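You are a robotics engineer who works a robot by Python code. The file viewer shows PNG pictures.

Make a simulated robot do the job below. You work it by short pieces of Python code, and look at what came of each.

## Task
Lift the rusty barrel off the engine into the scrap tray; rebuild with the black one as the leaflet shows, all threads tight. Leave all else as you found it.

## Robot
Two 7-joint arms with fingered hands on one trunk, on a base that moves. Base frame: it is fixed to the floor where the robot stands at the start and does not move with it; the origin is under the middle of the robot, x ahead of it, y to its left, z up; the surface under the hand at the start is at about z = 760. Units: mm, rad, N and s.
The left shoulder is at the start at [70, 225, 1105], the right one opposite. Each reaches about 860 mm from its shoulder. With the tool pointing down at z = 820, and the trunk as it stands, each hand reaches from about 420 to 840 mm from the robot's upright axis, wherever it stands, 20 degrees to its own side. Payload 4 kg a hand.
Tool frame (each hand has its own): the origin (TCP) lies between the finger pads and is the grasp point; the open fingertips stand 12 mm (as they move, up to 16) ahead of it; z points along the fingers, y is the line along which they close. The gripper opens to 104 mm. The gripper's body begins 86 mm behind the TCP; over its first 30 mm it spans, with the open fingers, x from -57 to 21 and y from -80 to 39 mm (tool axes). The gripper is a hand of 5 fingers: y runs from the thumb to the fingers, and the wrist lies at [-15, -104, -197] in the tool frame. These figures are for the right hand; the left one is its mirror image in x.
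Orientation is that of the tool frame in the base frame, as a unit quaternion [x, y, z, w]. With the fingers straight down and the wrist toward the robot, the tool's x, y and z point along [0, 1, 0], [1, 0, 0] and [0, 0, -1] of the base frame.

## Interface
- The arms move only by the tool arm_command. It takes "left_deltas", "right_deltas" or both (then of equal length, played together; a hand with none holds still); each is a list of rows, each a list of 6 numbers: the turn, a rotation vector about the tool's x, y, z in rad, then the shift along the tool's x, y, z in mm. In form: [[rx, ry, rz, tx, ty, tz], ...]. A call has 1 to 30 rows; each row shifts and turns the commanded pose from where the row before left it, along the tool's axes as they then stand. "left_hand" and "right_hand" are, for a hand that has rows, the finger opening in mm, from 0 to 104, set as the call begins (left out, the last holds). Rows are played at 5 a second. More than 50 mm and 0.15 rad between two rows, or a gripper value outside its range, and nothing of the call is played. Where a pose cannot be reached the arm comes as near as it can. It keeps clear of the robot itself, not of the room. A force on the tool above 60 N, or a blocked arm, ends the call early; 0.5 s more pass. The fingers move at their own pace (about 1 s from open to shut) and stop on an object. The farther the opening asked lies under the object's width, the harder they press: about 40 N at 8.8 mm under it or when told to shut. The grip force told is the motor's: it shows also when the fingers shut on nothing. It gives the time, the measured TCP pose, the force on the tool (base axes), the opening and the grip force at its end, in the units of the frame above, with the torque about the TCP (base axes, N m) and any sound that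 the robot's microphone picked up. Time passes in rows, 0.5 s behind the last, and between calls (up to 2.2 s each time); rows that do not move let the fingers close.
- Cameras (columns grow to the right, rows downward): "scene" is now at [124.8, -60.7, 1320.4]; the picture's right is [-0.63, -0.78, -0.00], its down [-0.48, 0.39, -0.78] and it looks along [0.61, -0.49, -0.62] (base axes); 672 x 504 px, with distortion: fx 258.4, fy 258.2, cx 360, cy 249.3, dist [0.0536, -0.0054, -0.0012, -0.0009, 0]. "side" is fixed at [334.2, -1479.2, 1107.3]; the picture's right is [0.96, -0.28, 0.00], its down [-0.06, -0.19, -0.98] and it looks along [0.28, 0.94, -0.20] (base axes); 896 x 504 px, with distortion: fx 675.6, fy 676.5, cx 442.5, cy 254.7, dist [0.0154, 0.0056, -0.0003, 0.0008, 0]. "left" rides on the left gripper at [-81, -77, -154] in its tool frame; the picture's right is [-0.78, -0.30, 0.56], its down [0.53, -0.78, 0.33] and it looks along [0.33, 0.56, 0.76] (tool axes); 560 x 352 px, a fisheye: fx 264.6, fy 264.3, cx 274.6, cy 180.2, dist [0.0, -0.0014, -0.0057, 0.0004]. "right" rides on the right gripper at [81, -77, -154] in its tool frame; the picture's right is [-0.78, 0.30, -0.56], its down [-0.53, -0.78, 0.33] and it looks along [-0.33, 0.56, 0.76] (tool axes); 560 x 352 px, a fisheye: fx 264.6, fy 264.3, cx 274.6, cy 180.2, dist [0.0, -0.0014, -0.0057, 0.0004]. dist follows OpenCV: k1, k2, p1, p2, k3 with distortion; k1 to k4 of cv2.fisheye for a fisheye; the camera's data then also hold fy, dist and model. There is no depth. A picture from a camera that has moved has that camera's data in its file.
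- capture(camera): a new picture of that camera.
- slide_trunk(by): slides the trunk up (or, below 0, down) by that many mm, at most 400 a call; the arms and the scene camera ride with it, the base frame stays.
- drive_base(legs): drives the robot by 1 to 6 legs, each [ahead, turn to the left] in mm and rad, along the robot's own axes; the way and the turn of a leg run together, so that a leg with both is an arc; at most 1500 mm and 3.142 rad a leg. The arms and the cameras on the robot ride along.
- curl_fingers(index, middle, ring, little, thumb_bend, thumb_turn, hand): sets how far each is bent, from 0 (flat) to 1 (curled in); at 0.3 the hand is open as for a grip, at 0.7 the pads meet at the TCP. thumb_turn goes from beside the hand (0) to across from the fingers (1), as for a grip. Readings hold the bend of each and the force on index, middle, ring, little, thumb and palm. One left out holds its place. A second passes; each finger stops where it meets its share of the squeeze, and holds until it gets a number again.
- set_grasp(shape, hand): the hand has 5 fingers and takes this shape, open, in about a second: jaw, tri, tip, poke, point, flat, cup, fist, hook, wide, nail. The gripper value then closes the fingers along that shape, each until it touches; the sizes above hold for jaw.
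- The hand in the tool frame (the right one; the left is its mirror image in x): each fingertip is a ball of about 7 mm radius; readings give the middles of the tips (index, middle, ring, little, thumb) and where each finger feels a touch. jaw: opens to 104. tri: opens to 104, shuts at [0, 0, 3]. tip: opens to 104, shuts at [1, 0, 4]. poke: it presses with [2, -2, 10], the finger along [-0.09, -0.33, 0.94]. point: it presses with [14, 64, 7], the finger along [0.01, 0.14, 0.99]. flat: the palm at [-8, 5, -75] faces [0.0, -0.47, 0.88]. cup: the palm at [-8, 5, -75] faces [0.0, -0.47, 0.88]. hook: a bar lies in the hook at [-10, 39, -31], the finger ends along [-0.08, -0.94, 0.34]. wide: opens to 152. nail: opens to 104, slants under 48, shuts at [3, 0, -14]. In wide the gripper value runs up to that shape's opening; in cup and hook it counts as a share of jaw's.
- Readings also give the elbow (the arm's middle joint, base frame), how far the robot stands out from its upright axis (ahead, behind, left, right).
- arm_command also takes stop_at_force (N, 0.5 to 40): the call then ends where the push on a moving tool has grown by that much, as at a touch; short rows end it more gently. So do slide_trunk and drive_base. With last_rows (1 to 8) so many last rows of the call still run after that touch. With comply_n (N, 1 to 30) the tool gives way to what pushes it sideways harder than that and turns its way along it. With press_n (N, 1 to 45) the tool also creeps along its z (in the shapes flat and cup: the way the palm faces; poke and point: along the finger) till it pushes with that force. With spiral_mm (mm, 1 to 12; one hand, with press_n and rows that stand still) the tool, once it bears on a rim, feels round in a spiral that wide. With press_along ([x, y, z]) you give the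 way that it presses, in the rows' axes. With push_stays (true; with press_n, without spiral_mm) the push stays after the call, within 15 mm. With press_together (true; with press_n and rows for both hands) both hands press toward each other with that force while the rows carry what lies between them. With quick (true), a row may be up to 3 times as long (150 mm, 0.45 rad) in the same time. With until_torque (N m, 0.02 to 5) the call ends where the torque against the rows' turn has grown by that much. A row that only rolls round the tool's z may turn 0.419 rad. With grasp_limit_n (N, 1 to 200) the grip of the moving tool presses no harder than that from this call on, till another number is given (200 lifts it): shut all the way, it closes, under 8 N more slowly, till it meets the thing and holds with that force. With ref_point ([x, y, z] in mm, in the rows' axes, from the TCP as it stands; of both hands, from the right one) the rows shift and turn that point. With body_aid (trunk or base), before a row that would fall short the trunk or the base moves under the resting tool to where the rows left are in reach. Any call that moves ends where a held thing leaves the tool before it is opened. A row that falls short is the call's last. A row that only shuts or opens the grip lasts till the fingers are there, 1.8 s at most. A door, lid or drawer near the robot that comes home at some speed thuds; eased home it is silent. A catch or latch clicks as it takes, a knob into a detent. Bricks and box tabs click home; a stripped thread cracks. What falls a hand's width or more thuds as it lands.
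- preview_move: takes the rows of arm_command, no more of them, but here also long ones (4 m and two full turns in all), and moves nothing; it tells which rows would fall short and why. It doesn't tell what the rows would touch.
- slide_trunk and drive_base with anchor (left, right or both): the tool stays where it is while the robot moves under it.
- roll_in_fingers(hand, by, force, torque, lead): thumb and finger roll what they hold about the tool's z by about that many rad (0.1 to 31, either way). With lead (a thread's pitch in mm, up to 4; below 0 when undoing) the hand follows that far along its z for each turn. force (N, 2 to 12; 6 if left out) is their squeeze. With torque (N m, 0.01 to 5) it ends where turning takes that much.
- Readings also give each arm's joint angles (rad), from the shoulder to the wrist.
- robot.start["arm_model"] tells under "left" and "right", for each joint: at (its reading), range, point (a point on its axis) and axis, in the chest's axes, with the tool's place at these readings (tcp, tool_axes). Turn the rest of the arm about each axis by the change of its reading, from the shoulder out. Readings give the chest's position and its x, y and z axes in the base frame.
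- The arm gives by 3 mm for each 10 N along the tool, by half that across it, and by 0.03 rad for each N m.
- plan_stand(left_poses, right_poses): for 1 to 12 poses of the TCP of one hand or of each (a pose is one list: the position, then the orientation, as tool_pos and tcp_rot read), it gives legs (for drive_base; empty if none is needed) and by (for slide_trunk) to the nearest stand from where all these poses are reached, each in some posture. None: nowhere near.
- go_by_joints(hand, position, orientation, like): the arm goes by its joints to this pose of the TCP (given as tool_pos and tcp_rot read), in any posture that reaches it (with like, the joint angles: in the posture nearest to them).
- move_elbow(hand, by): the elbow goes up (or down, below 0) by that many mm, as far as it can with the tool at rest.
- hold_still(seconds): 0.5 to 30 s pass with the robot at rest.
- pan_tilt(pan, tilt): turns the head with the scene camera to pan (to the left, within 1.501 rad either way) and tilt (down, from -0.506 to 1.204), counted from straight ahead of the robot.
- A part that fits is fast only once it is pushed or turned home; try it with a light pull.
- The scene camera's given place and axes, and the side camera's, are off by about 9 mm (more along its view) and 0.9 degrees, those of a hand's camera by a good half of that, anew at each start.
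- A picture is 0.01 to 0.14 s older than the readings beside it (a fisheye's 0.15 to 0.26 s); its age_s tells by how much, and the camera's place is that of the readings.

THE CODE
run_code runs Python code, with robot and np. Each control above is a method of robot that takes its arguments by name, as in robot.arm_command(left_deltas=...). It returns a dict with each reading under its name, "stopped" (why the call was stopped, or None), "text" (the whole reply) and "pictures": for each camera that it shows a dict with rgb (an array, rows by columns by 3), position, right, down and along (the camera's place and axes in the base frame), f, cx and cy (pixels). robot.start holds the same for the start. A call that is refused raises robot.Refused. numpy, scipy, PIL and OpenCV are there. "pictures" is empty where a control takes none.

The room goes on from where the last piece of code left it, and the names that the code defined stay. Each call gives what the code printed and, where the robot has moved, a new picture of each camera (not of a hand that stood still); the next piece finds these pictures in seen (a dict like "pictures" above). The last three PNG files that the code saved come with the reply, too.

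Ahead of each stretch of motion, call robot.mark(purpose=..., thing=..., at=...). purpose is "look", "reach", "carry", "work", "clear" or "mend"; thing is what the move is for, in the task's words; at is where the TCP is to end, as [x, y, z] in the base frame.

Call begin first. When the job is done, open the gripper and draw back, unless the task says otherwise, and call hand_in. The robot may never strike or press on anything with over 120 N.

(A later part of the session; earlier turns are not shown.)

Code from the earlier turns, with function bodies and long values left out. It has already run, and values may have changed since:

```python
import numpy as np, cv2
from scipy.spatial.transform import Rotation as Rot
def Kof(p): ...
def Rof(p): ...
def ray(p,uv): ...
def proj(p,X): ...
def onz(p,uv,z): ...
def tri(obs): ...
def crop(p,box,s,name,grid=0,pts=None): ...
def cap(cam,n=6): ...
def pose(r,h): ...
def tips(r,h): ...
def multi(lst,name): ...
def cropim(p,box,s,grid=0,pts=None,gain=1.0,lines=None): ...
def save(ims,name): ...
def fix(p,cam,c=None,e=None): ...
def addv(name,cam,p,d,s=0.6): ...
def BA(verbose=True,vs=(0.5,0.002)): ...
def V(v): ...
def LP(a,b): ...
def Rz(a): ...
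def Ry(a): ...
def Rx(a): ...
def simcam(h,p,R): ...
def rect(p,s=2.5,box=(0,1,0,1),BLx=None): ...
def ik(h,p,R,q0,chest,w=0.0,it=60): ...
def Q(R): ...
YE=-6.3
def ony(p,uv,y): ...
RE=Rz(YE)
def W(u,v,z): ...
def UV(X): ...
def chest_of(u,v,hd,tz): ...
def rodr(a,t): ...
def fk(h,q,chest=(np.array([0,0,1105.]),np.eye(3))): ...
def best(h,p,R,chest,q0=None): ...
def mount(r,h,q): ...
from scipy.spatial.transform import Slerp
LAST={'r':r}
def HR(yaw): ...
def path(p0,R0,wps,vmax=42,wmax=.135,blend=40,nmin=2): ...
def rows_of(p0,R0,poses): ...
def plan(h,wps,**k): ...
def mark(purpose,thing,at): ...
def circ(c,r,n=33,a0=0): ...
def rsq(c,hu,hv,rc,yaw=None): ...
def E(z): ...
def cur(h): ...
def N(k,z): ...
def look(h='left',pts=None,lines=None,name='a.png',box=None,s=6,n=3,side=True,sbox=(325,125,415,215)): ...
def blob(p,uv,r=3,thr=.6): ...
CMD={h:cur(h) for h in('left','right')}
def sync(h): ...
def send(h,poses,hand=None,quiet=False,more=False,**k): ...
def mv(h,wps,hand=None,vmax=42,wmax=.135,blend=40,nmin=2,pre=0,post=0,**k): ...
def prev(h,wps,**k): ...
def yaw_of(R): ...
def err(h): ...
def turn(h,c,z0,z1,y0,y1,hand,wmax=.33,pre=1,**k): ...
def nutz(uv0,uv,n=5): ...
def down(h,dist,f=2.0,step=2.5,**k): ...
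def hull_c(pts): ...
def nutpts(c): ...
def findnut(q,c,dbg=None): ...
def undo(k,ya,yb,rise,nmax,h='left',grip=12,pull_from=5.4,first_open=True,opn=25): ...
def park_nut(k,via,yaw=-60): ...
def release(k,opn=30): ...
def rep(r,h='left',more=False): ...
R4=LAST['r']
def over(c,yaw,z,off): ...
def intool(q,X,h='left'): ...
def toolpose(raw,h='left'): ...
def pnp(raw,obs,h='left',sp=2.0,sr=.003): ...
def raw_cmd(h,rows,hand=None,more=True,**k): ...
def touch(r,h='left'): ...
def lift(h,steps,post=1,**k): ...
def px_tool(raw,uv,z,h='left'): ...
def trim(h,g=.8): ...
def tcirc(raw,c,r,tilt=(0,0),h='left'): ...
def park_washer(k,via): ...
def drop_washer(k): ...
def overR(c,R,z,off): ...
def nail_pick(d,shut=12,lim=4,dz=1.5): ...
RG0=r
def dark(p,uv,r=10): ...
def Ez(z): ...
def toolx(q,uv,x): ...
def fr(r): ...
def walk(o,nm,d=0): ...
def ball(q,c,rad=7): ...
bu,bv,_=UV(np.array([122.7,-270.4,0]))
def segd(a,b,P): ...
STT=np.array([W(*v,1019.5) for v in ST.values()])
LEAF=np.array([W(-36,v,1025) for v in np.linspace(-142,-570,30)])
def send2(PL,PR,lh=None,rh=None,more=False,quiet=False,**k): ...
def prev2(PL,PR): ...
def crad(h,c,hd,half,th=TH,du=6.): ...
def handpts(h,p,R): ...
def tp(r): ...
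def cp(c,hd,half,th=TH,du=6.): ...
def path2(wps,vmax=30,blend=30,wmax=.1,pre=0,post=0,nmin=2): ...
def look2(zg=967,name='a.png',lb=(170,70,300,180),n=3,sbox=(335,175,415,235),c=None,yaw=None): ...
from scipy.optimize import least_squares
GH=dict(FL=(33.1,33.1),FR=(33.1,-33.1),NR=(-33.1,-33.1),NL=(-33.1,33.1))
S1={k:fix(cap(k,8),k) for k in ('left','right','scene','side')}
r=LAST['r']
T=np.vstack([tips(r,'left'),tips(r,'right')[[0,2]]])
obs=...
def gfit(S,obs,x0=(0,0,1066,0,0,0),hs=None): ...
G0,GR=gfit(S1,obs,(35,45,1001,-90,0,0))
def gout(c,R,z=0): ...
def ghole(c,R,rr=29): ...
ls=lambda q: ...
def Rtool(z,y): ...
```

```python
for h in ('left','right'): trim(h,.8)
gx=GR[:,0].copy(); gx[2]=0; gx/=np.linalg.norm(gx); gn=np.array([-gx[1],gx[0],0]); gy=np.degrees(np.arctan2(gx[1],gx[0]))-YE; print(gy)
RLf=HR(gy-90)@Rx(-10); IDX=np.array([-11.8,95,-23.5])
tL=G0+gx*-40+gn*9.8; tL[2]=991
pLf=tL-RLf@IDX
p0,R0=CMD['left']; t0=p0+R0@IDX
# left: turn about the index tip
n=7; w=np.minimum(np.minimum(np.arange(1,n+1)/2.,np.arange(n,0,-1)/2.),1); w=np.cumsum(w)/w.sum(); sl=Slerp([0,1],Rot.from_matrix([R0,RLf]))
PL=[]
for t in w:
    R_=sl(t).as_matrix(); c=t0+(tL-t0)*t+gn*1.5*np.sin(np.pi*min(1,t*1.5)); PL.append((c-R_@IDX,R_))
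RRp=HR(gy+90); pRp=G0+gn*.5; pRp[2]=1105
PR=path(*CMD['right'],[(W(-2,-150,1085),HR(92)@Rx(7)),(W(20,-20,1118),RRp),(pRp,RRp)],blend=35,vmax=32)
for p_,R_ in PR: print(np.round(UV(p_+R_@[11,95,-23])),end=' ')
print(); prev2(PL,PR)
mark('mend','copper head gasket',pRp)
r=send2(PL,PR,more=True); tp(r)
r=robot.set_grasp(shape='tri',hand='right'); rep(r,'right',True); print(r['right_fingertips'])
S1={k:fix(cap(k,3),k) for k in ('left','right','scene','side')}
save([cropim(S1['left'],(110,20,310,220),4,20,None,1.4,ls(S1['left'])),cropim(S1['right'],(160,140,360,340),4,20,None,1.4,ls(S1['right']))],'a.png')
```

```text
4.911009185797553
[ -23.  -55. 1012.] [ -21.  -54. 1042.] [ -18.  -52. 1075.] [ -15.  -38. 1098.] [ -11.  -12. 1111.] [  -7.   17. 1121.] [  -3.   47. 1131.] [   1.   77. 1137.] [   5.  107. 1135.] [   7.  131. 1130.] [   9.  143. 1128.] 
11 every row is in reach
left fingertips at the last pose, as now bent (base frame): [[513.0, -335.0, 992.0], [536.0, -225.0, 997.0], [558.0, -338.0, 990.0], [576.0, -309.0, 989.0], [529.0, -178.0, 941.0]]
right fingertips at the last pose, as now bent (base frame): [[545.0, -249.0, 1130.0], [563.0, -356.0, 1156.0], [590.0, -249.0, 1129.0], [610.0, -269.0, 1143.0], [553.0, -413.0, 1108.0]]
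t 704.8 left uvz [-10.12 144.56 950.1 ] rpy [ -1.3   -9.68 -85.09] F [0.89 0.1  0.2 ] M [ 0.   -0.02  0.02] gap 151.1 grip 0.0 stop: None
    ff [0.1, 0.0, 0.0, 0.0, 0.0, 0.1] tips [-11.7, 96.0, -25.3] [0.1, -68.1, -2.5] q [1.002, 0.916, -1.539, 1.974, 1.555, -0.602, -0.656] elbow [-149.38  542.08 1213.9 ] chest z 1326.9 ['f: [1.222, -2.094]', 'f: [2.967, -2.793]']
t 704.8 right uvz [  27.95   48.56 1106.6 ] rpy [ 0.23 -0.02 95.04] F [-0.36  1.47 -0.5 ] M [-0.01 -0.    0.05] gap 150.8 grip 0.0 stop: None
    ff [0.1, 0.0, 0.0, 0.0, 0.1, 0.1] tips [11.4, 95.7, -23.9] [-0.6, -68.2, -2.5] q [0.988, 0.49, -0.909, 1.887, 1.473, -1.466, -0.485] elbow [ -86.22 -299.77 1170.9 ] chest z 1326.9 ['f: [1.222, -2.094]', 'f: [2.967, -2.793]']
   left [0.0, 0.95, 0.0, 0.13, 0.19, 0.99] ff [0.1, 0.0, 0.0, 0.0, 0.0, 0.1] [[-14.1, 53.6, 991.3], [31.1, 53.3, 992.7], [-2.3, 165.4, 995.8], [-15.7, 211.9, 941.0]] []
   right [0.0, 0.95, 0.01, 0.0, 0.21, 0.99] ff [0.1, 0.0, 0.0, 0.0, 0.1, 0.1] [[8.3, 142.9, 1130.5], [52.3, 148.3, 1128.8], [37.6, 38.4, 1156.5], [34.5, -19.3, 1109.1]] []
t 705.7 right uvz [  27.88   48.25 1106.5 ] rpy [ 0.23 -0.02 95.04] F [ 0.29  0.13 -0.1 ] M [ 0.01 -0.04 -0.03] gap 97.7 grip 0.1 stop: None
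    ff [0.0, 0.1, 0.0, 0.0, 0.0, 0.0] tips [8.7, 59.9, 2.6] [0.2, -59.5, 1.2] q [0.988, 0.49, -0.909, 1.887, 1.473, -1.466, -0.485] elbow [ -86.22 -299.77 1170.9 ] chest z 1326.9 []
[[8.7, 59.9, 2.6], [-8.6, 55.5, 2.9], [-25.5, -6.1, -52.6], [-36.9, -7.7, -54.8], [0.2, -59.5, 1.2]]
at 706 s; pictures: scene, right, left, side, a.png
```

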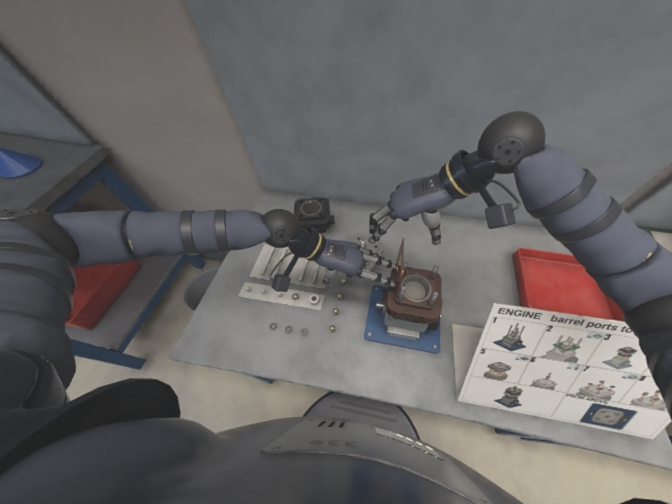

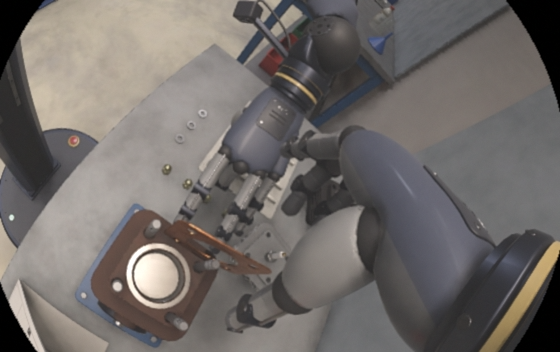

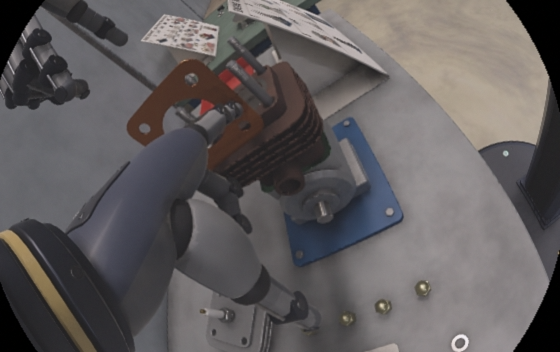

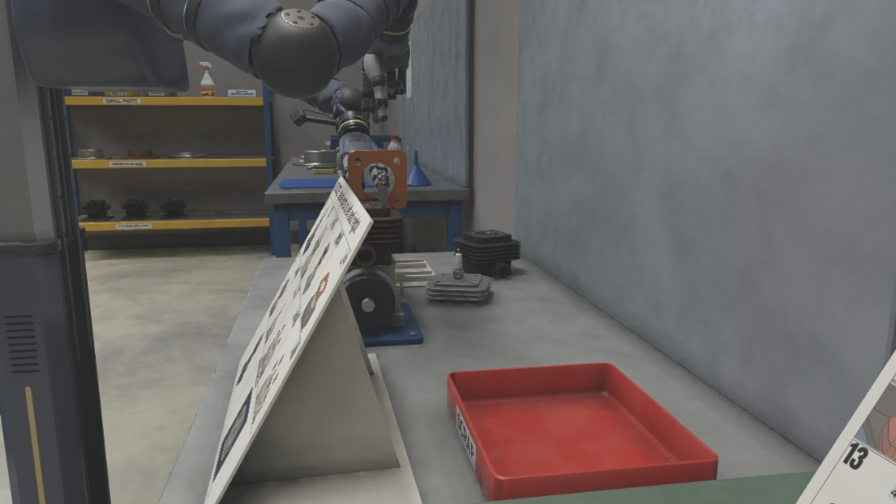

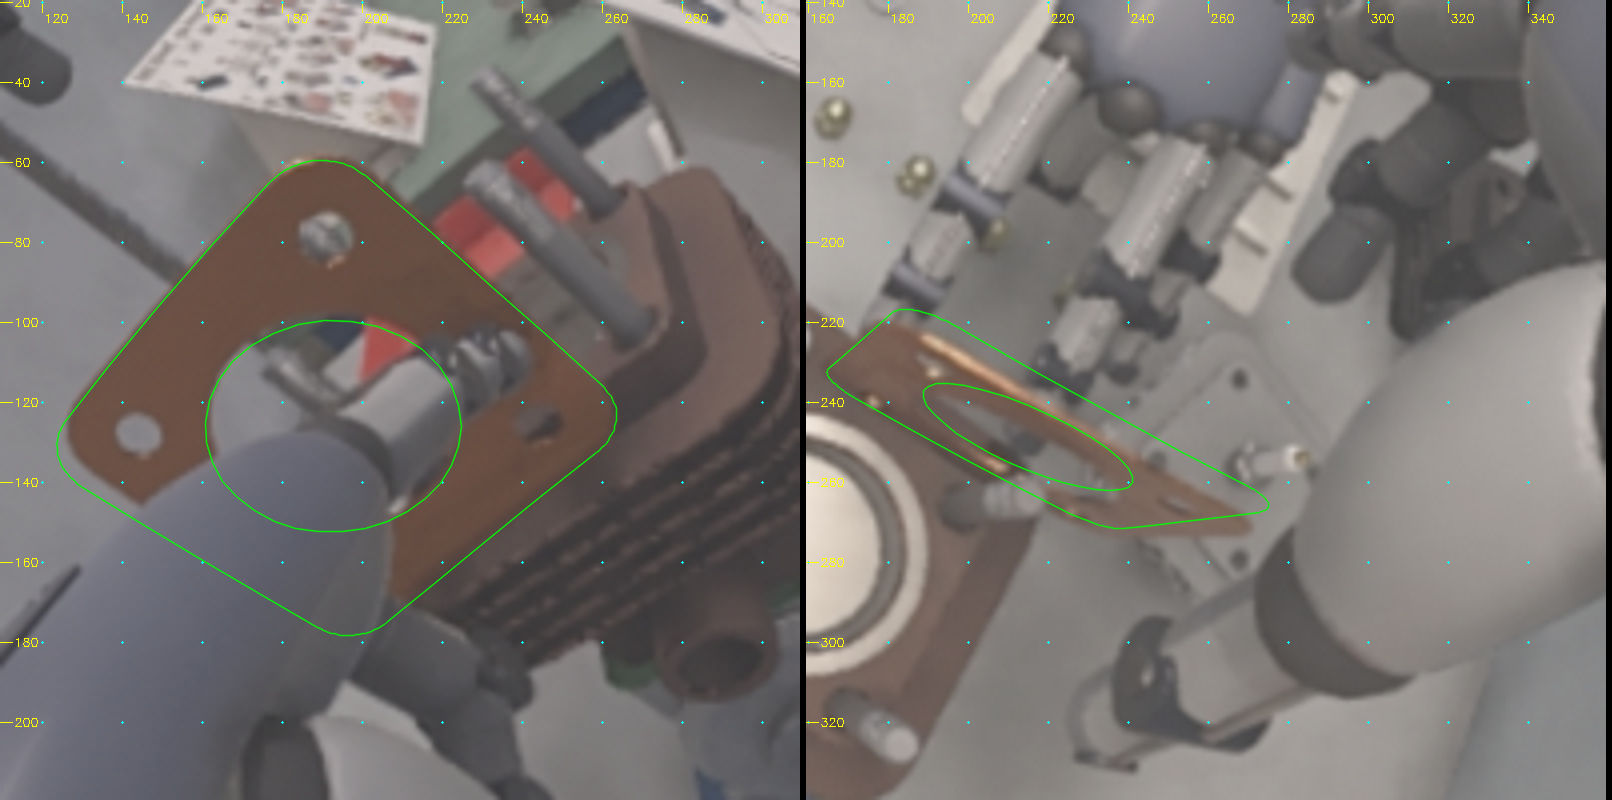

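```python
S1={k:fix(cap(k,6),k) for k in ('left','right','scene','side')}
save([cropim(S1['side'],(340,140,415,220),9,10,None,1.3),cropim(S1['right'],(160,210,280,285),8,10,None,1.4)],'b.png')
G1,GR1=gfit(S1,[('left','NR',(190.8,78.8)),('left','FR',(144,127.7)),('left','NL',(244.5,125.7)),('right','NR',(191.3,232.3)),('right','NL',(176,239.7)),('right','FR',(251,265)),('side','NR',(356.5,160.5)),('side','FR',(396.3,159.5)),('side','FL',(396.7,199.2))],(28,48,1002,-90,0,5))
ls=lambda q:[proj(q,gout(G1,GR1)),proj(q,ghole(G1,GR1))]
save([cropim(S1['left'],(110,50,280,190),5,20,None,1.4,ls(S1['left'])),cropim(S1['right'],(160,200,280,290),7,20,None,1.4,ls(S1['right']))],'a.png')
```

```text
u,v,z,roll,pitch,yaw [  27.37   44.8  1001.47  -87.78   -0.28    3.98] rms 1.0068784123187418
at 706 s; pictures: b.png, a.png
```

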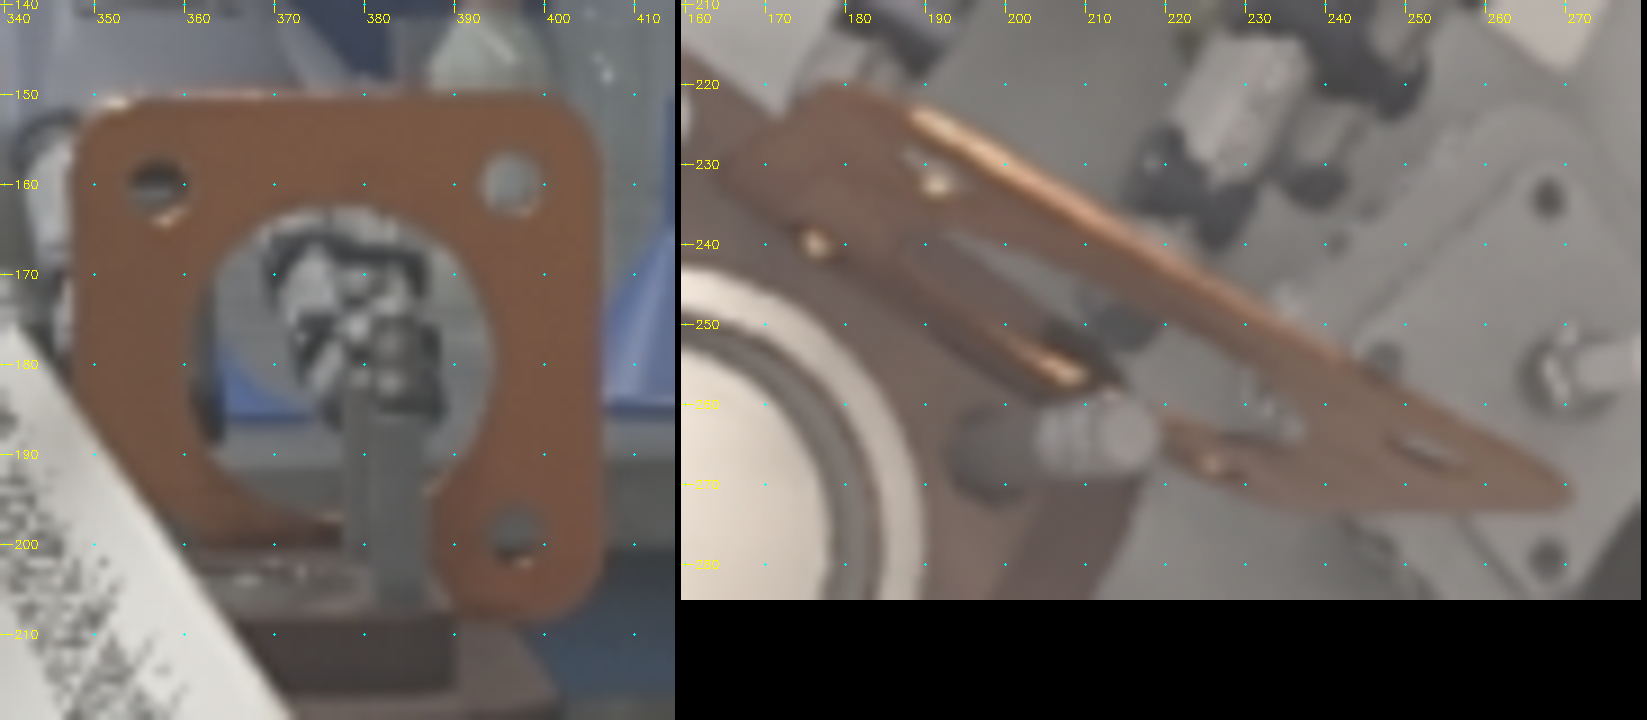

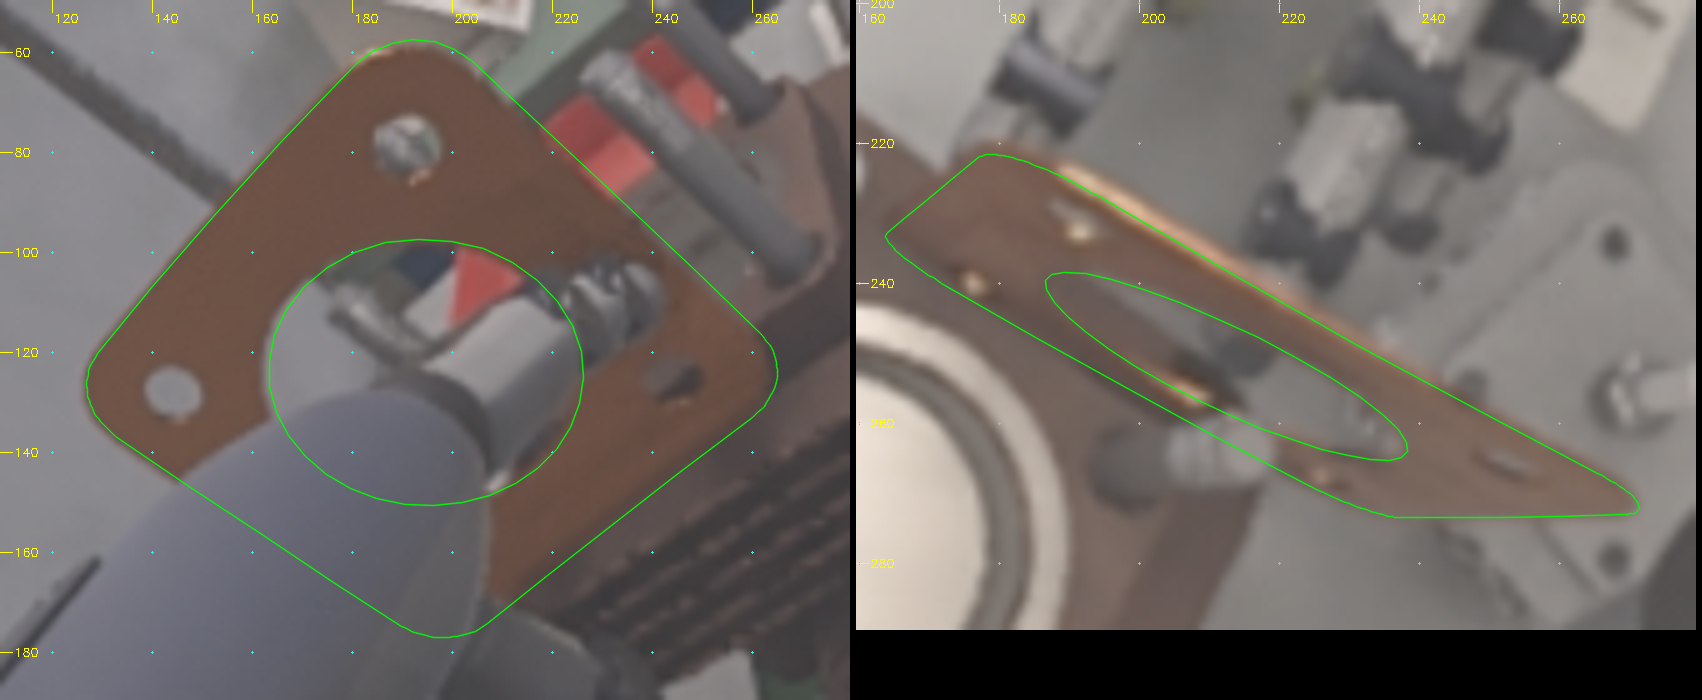

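```python
trim('right',.7)
pP=G1+GR1@np.array([0,-38,0])+gn*.7; pP[2]=1043; RP=HR(94)
mark('reach','copper head gasket',pP)
p0,R0=CMD['right']
r=send('right',path(p0,R0,[(pP+[0,0,30],RP),(pP,RP)],vmax=16,blend=10)+[(pP,RP)],hand=24,more=True); print(UV(cur('right')[0]),UV(pP),r['right_fingertips'])
r=send('right',[(pP,RP)]*4,hand=0,grasp_limit_n=36,more=True); print(touch(r,'right'),r['right_fingertips'])
S1={k:fix(cap(k,2),k) for k in ('left','right','side')}; T=tips(r,'right')[[0,1,4]]
save([cropim(S1['left'],(110,20,280,190),4,20,proj(S1['left'],T),1.4,ls(S1['left'])),cropim(S1['right'],(180,150,380,300),4,20,proj(S1['right'],T),1.4,ls(S1['right'])),cropim(S1['side'],(340,120,415,220),6,10,None,1.3)],'a.png')
```

```text
t 707.6 right uvz [  28.03   43.23 1043.  ] rpy [-0.23  0.02 94.12] F [-0.06 -0.41  1.1 ] M [ 0.01 -0.01 -0.01] gap 21.0 grip 0.1 stop: None
    ff [0.0, 0.0, 0.1, 0.0, 0.0, 0.1] tips [8.2, 17.3, 3.7] [-0.8, -14.7, 1.6] q [0.867, 0.524, -0.955, 1.873, 1.382, -1.365, -0.567] elbow [-115.15 -304.68 1144.6 ] chest z 1326.9 ['f: [1.745, -2.793]']
[  27.27   43.37 1043.16] [  27.24   44.02 1043.  ] [[8.2, 17.3, 3.7], [-8.3, 15.6, 2.8], [-25.9, -7.2, -56.4], [-36.8, -8.5, -62.2], [-0.8, -14.7, 1.6]]
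t 709.5 right uvz [  27.55   43.08 1043.  ] rpy [-0.23  0.02 94.12] F [-1.08  0.69 -0.2 ] M [-0.02 -0.   -0.03] gap 0.0 grip 36.3 stop: None
    ff [0.1, 0.1, 0.0, 0.1, 0.0, 0.1] tips [3.1, -13.8, -5.0] [-0.1, 30.4, -15.5] q [0.867, 0.524, -0.955, 1.873, 1.382, -1.367, -0.567] elbow [-115.15 -304.68 1144.6 ] chest z 1326.8 ['f: [1.745, -2.793]']
[] [[3.1, -13.8, -5.0], [-10.4, -13.4, -7.1], [-24.3, -6.6, -61.9], [-35.8, -7.4, -68.3], [-0.1, 30.4, -15.5]]
at 710 s; pictures: scene, right, side, a.png
```

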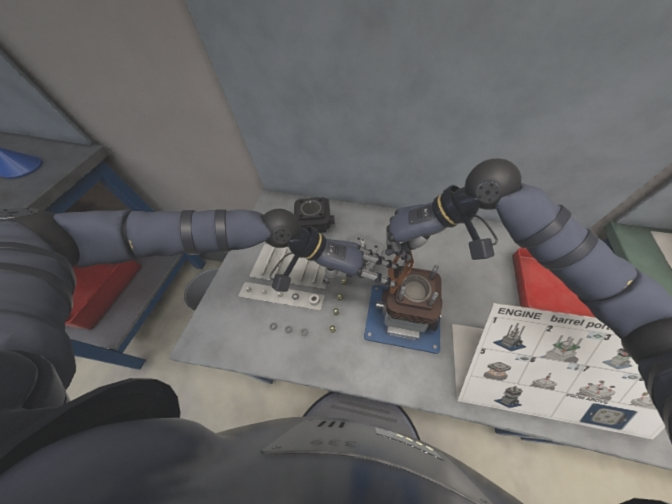

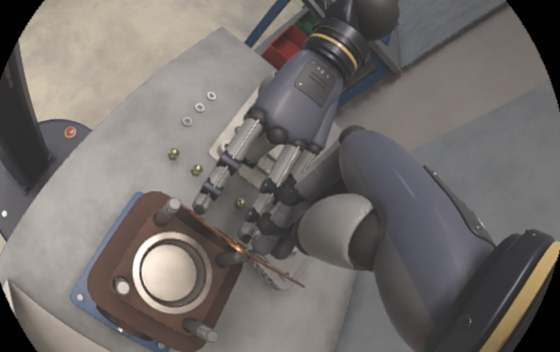

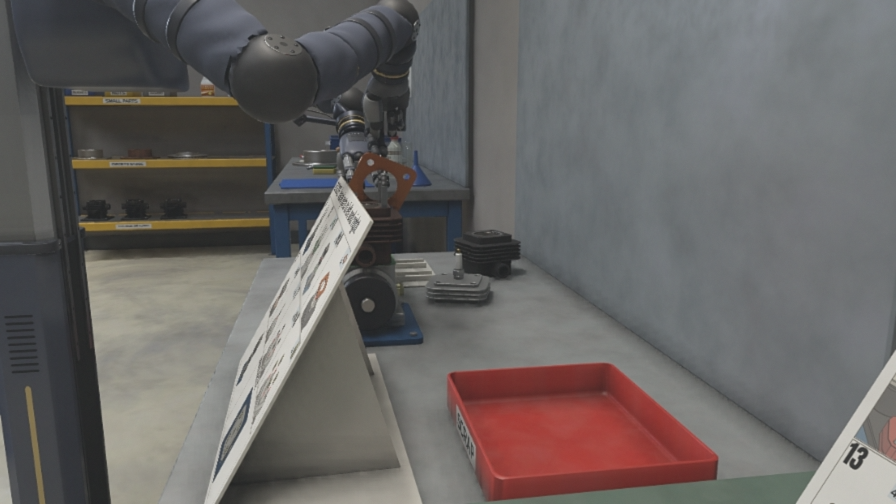

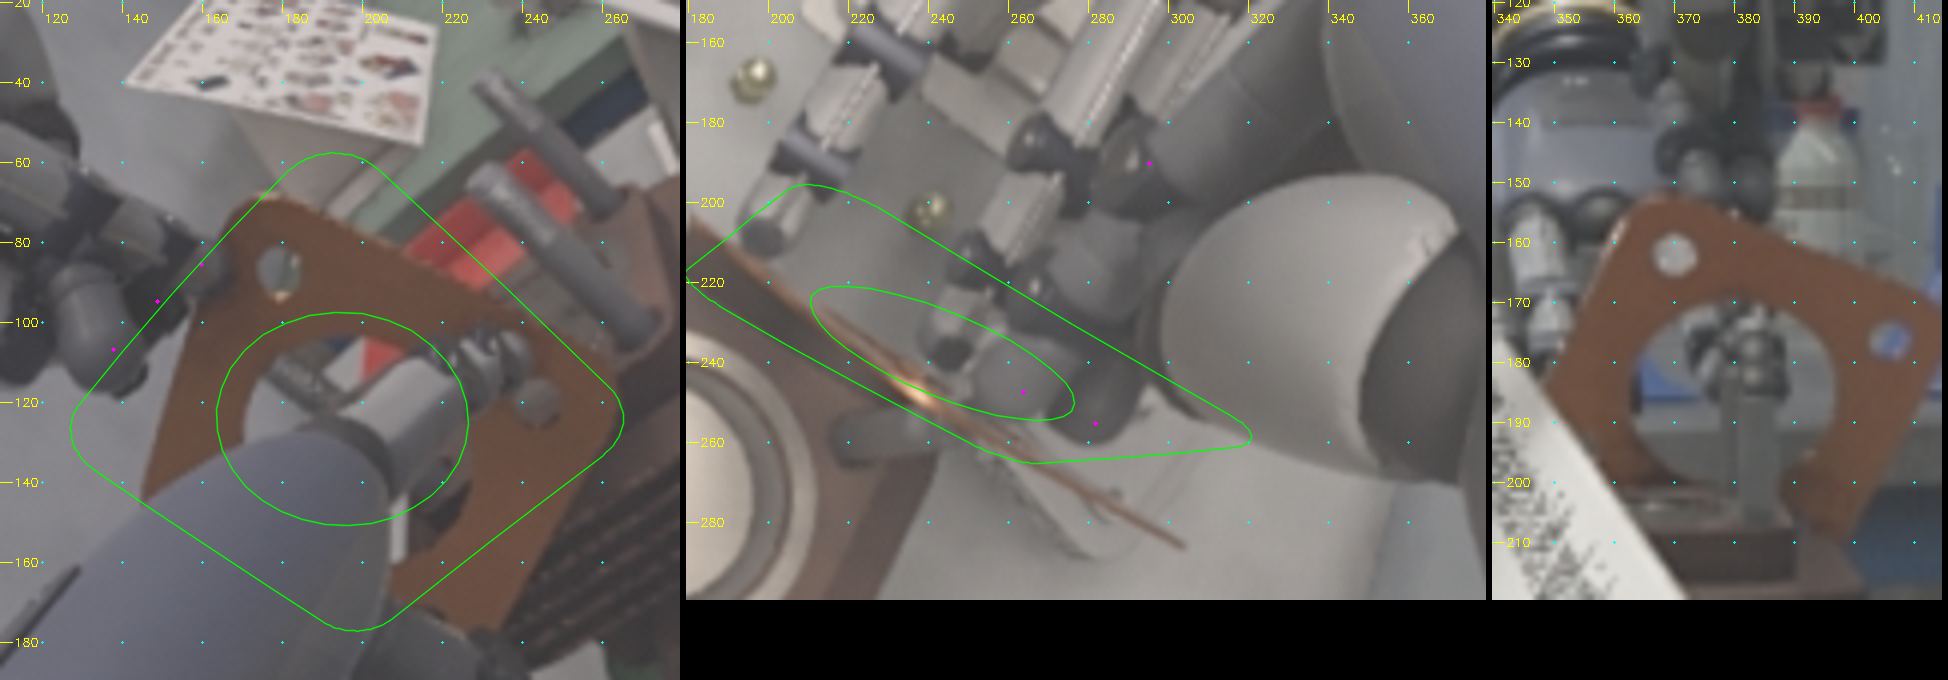

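```python
S1={k:fix(cap(k,6),k) for k in ('left','right','scene','side')}
save([cropim(S1['side'],(335,135,425,230),9,10,None,1.3),cropim(S1['scene'],(370,230,450,320),9,10,None,1.3)],'b.png')
save([cropim(S1['left'],(120,50,290,200),5,10,None,1.4),cropim(S1['right'],(140,180,310,310),5,10,None,1.4)],'a.png')
```

```text
at 714 s; pictures: b.png, a.png
```

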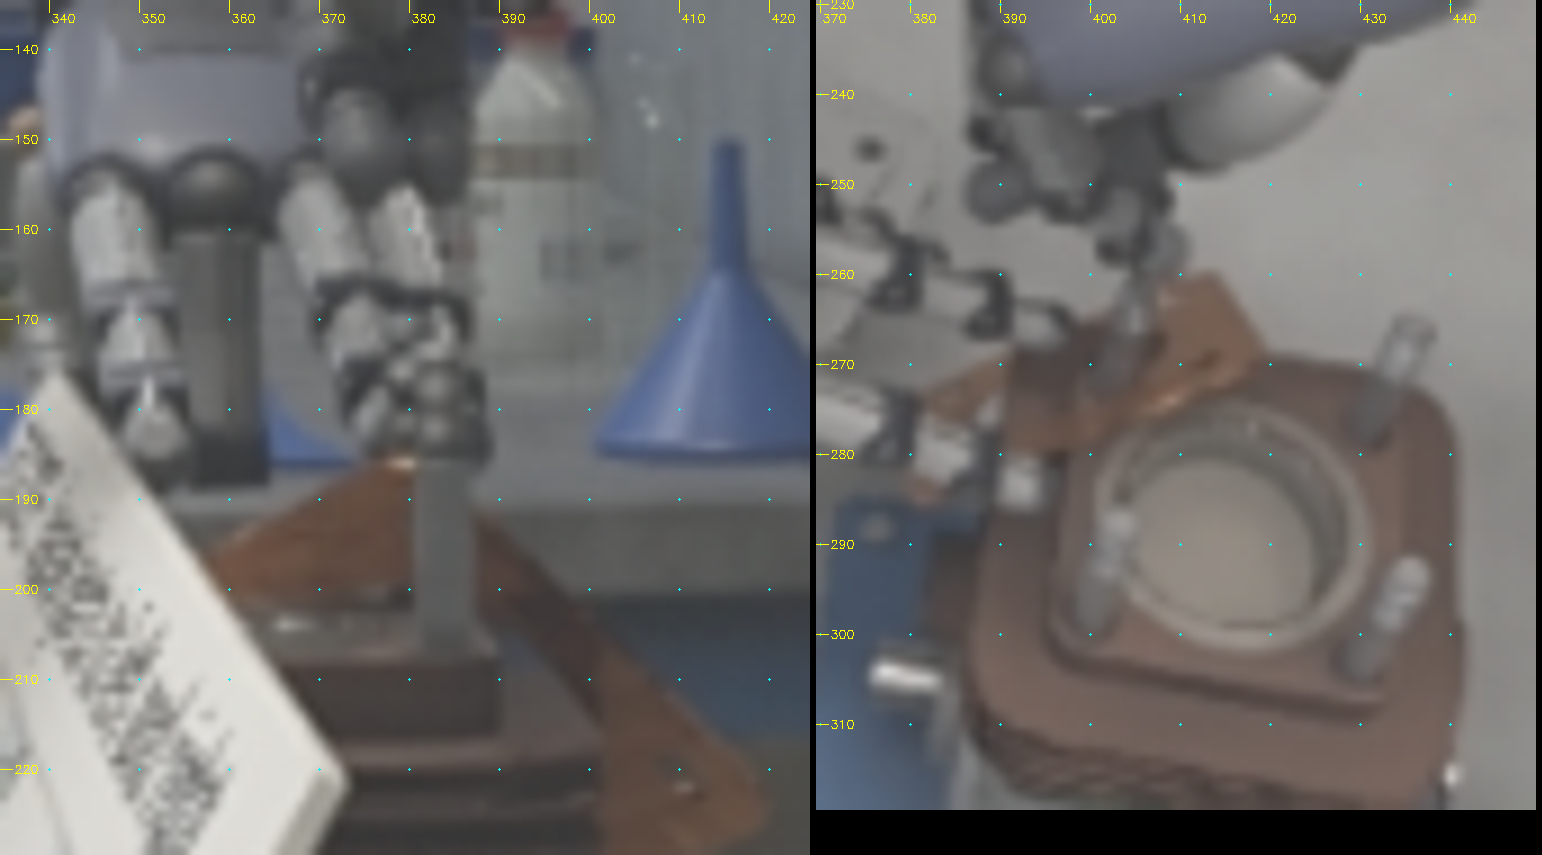

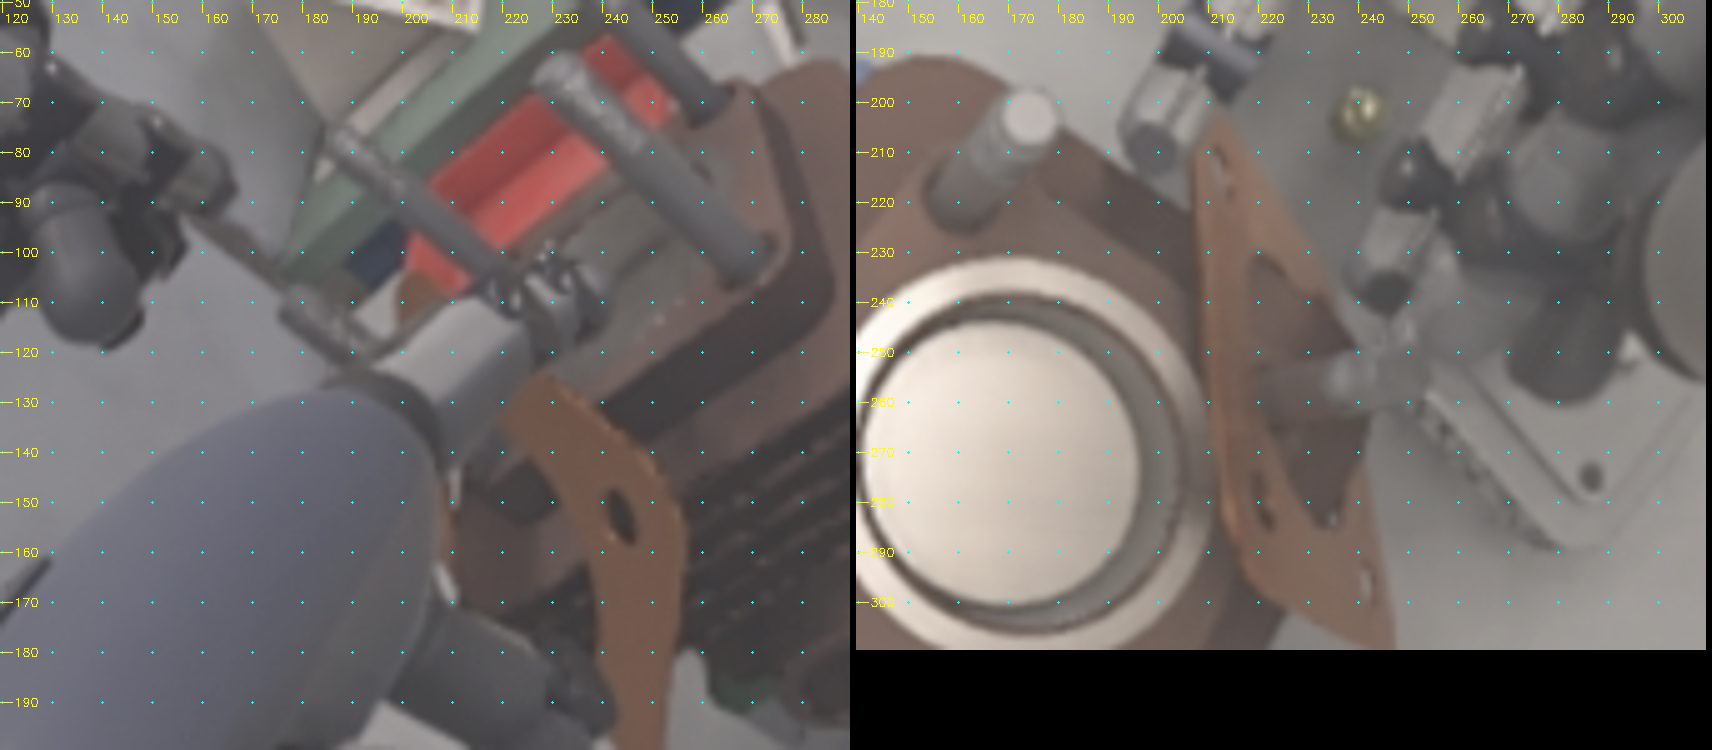

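```python
S1={k:fix(cap(k,6),k) for k in ('left','right','scene','side')}
save([cropim(S1['side'],(345,165,435,270),8,10,None,1.4),cropim(S1['scene'],(365,235,450,320),9,10,None,1.3)],'b.png')
save([cropim(S1['left'],(160,80,310,270),5,10,None,1.5),cropim(S1['right'],(160,180,290,350),5,10,None,1.4)],'a.png')
```

```text
at 714 s; pictures: b.png, a.png
```

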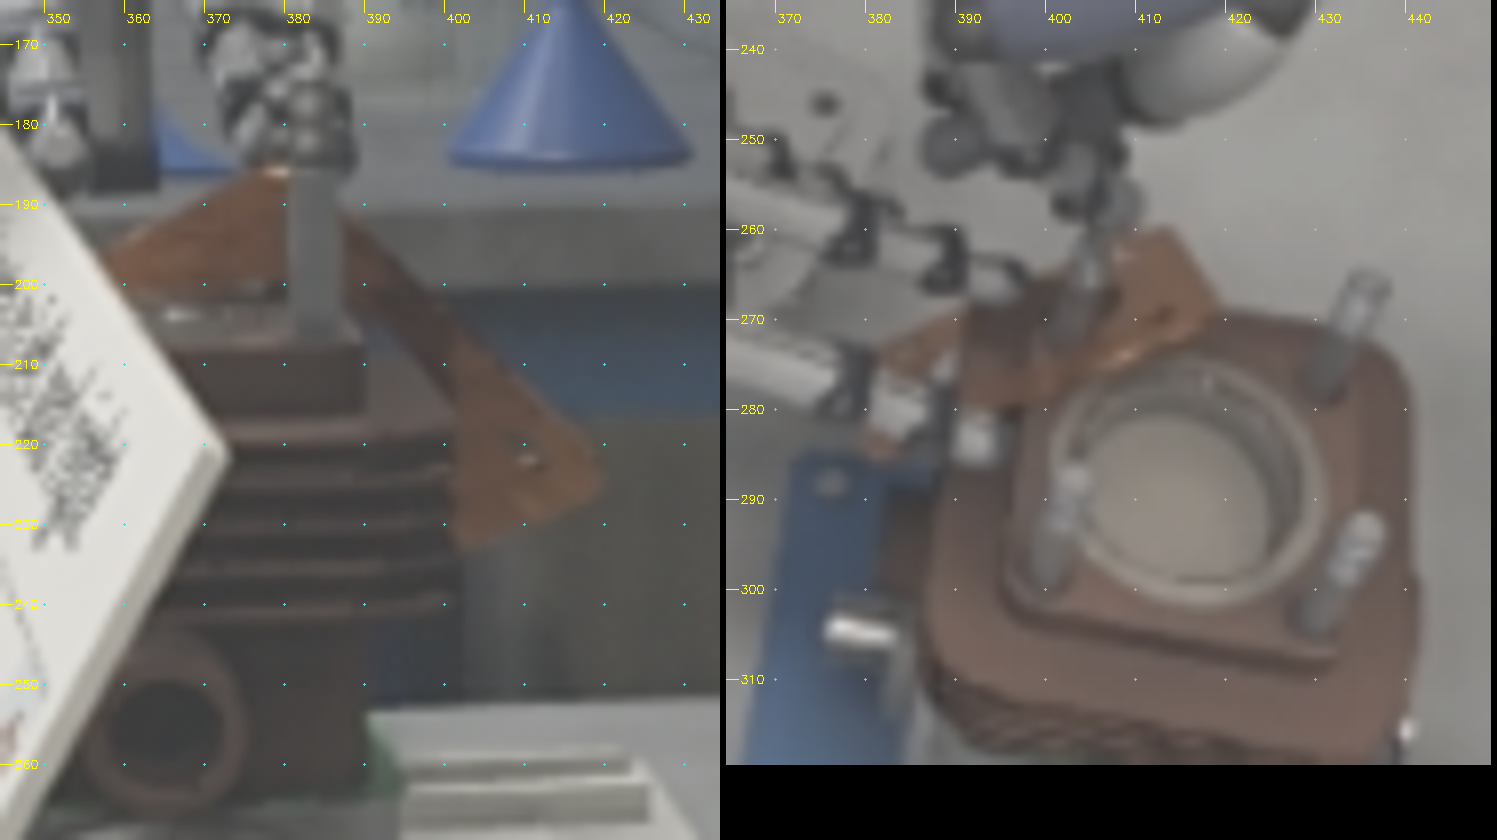

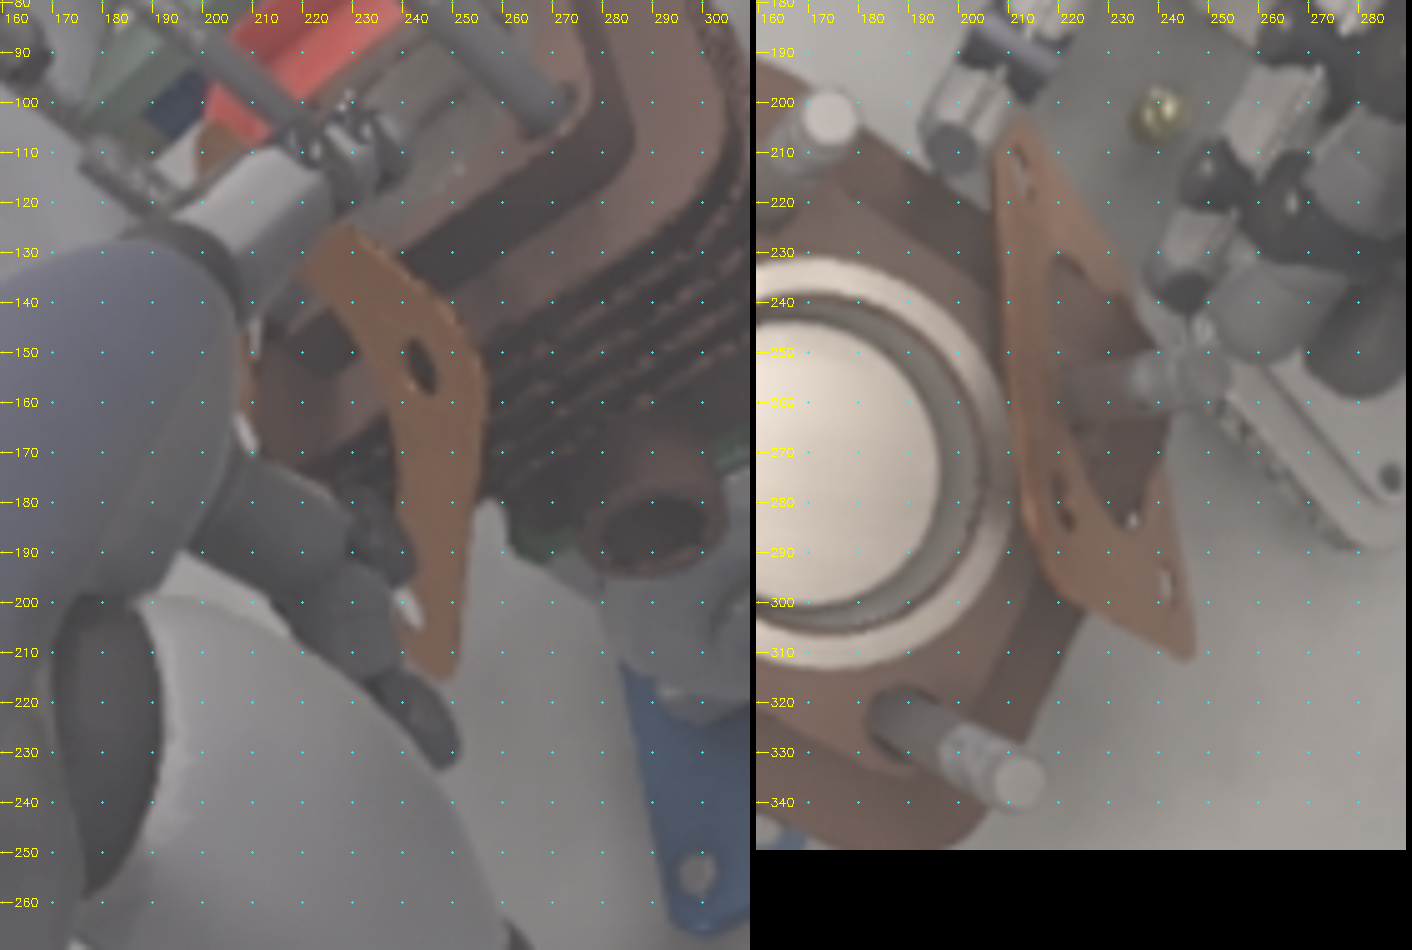

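```python
obs=[('right','NR',(221,280.5)),('right','FR',(242,296.5)),('right','NL',(213,213)),('left','NL',(244,152.5)),('left','FL',(241,201)),('side','FR',(410,221))]
def gfit2(S,obs,c0,R0):
    def Rg(x): return Rot.from_rotvec(x[3:]).as_matrix()@R0
    f=lambda x:np.concatenate([np.ravel(proj(S[c],c0+x[:3]+Rg(x)@np.r_[GH[k],0]))-uv for c,k,uv in obs])
    o=least_squares(f,np.zeros(6)); c=c0+o.x[:3]; R=Rg(o.x); print('c',UV(c),'normal',RE.T@R[:,2],'tilt',np.degrees(np.arccos(abs(R[2,2]))),'rms',np.sqrt(np.mean(o.fun**2)))
    for k in GH: print('  ',k,UV(c+R@np.r_[np.array(GH[k])*1.39,0]))
    return c,R
R0=Rz(YE-40)@Rx(-50)@Rz(-25)
for R0 in (Rz(YE-40)@Rx(-50)@Rz(25),Rz(YE-40)@Rx(-50)@Rz(-25)): G2,GR2=gfit2(S1,obs,W(48,48,950),R0)
ls=lambda q:[proj(q,gout(G2,GR2)),proj(q,ghole(G2,GR2))]
save([cropim(S1['side'],(345,165,435,270),8,10,None,1.4,ls(S1['side'])),cropim(S1['scene'],(365,235,450,320),9,10,None,1.3,ls(S1['scene']))],'b.png')
save([cropim(S1['left'],(160,80,310,270),5,10,None,1.5,ls(S1['left'])),cropim(S1['right'],(160,180,290,350),5,10,None,1.4,ls(S1['right']))],'a.png')
```

```text
c [ 42.03  40.7  947.78] normal [0.57 0.52 0.63] tilt 50.76932133728628 rms 0.6130757895858275
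   FL [ 55.31  83.48 900.59]
   FR [ 93.59   5.17 930.09]
   NR [ 28.75  -2.08 994.97]
   NL [ -9.53  76.22 965.48]
c [ 42.03  40.7  947.78] normal [0.57 0.52 0.63] tilt 50.76932100164553 rms 0.6130757895858133
   FL [ 55.31  83.48 900.59]
   FR [ 93.59   5.17 930.09]
   NR [ 28.75  -2.08 994.97]
   NL [ -9.53  76.22 965.48]
at 714 s; pictures: b.png, a.png
```

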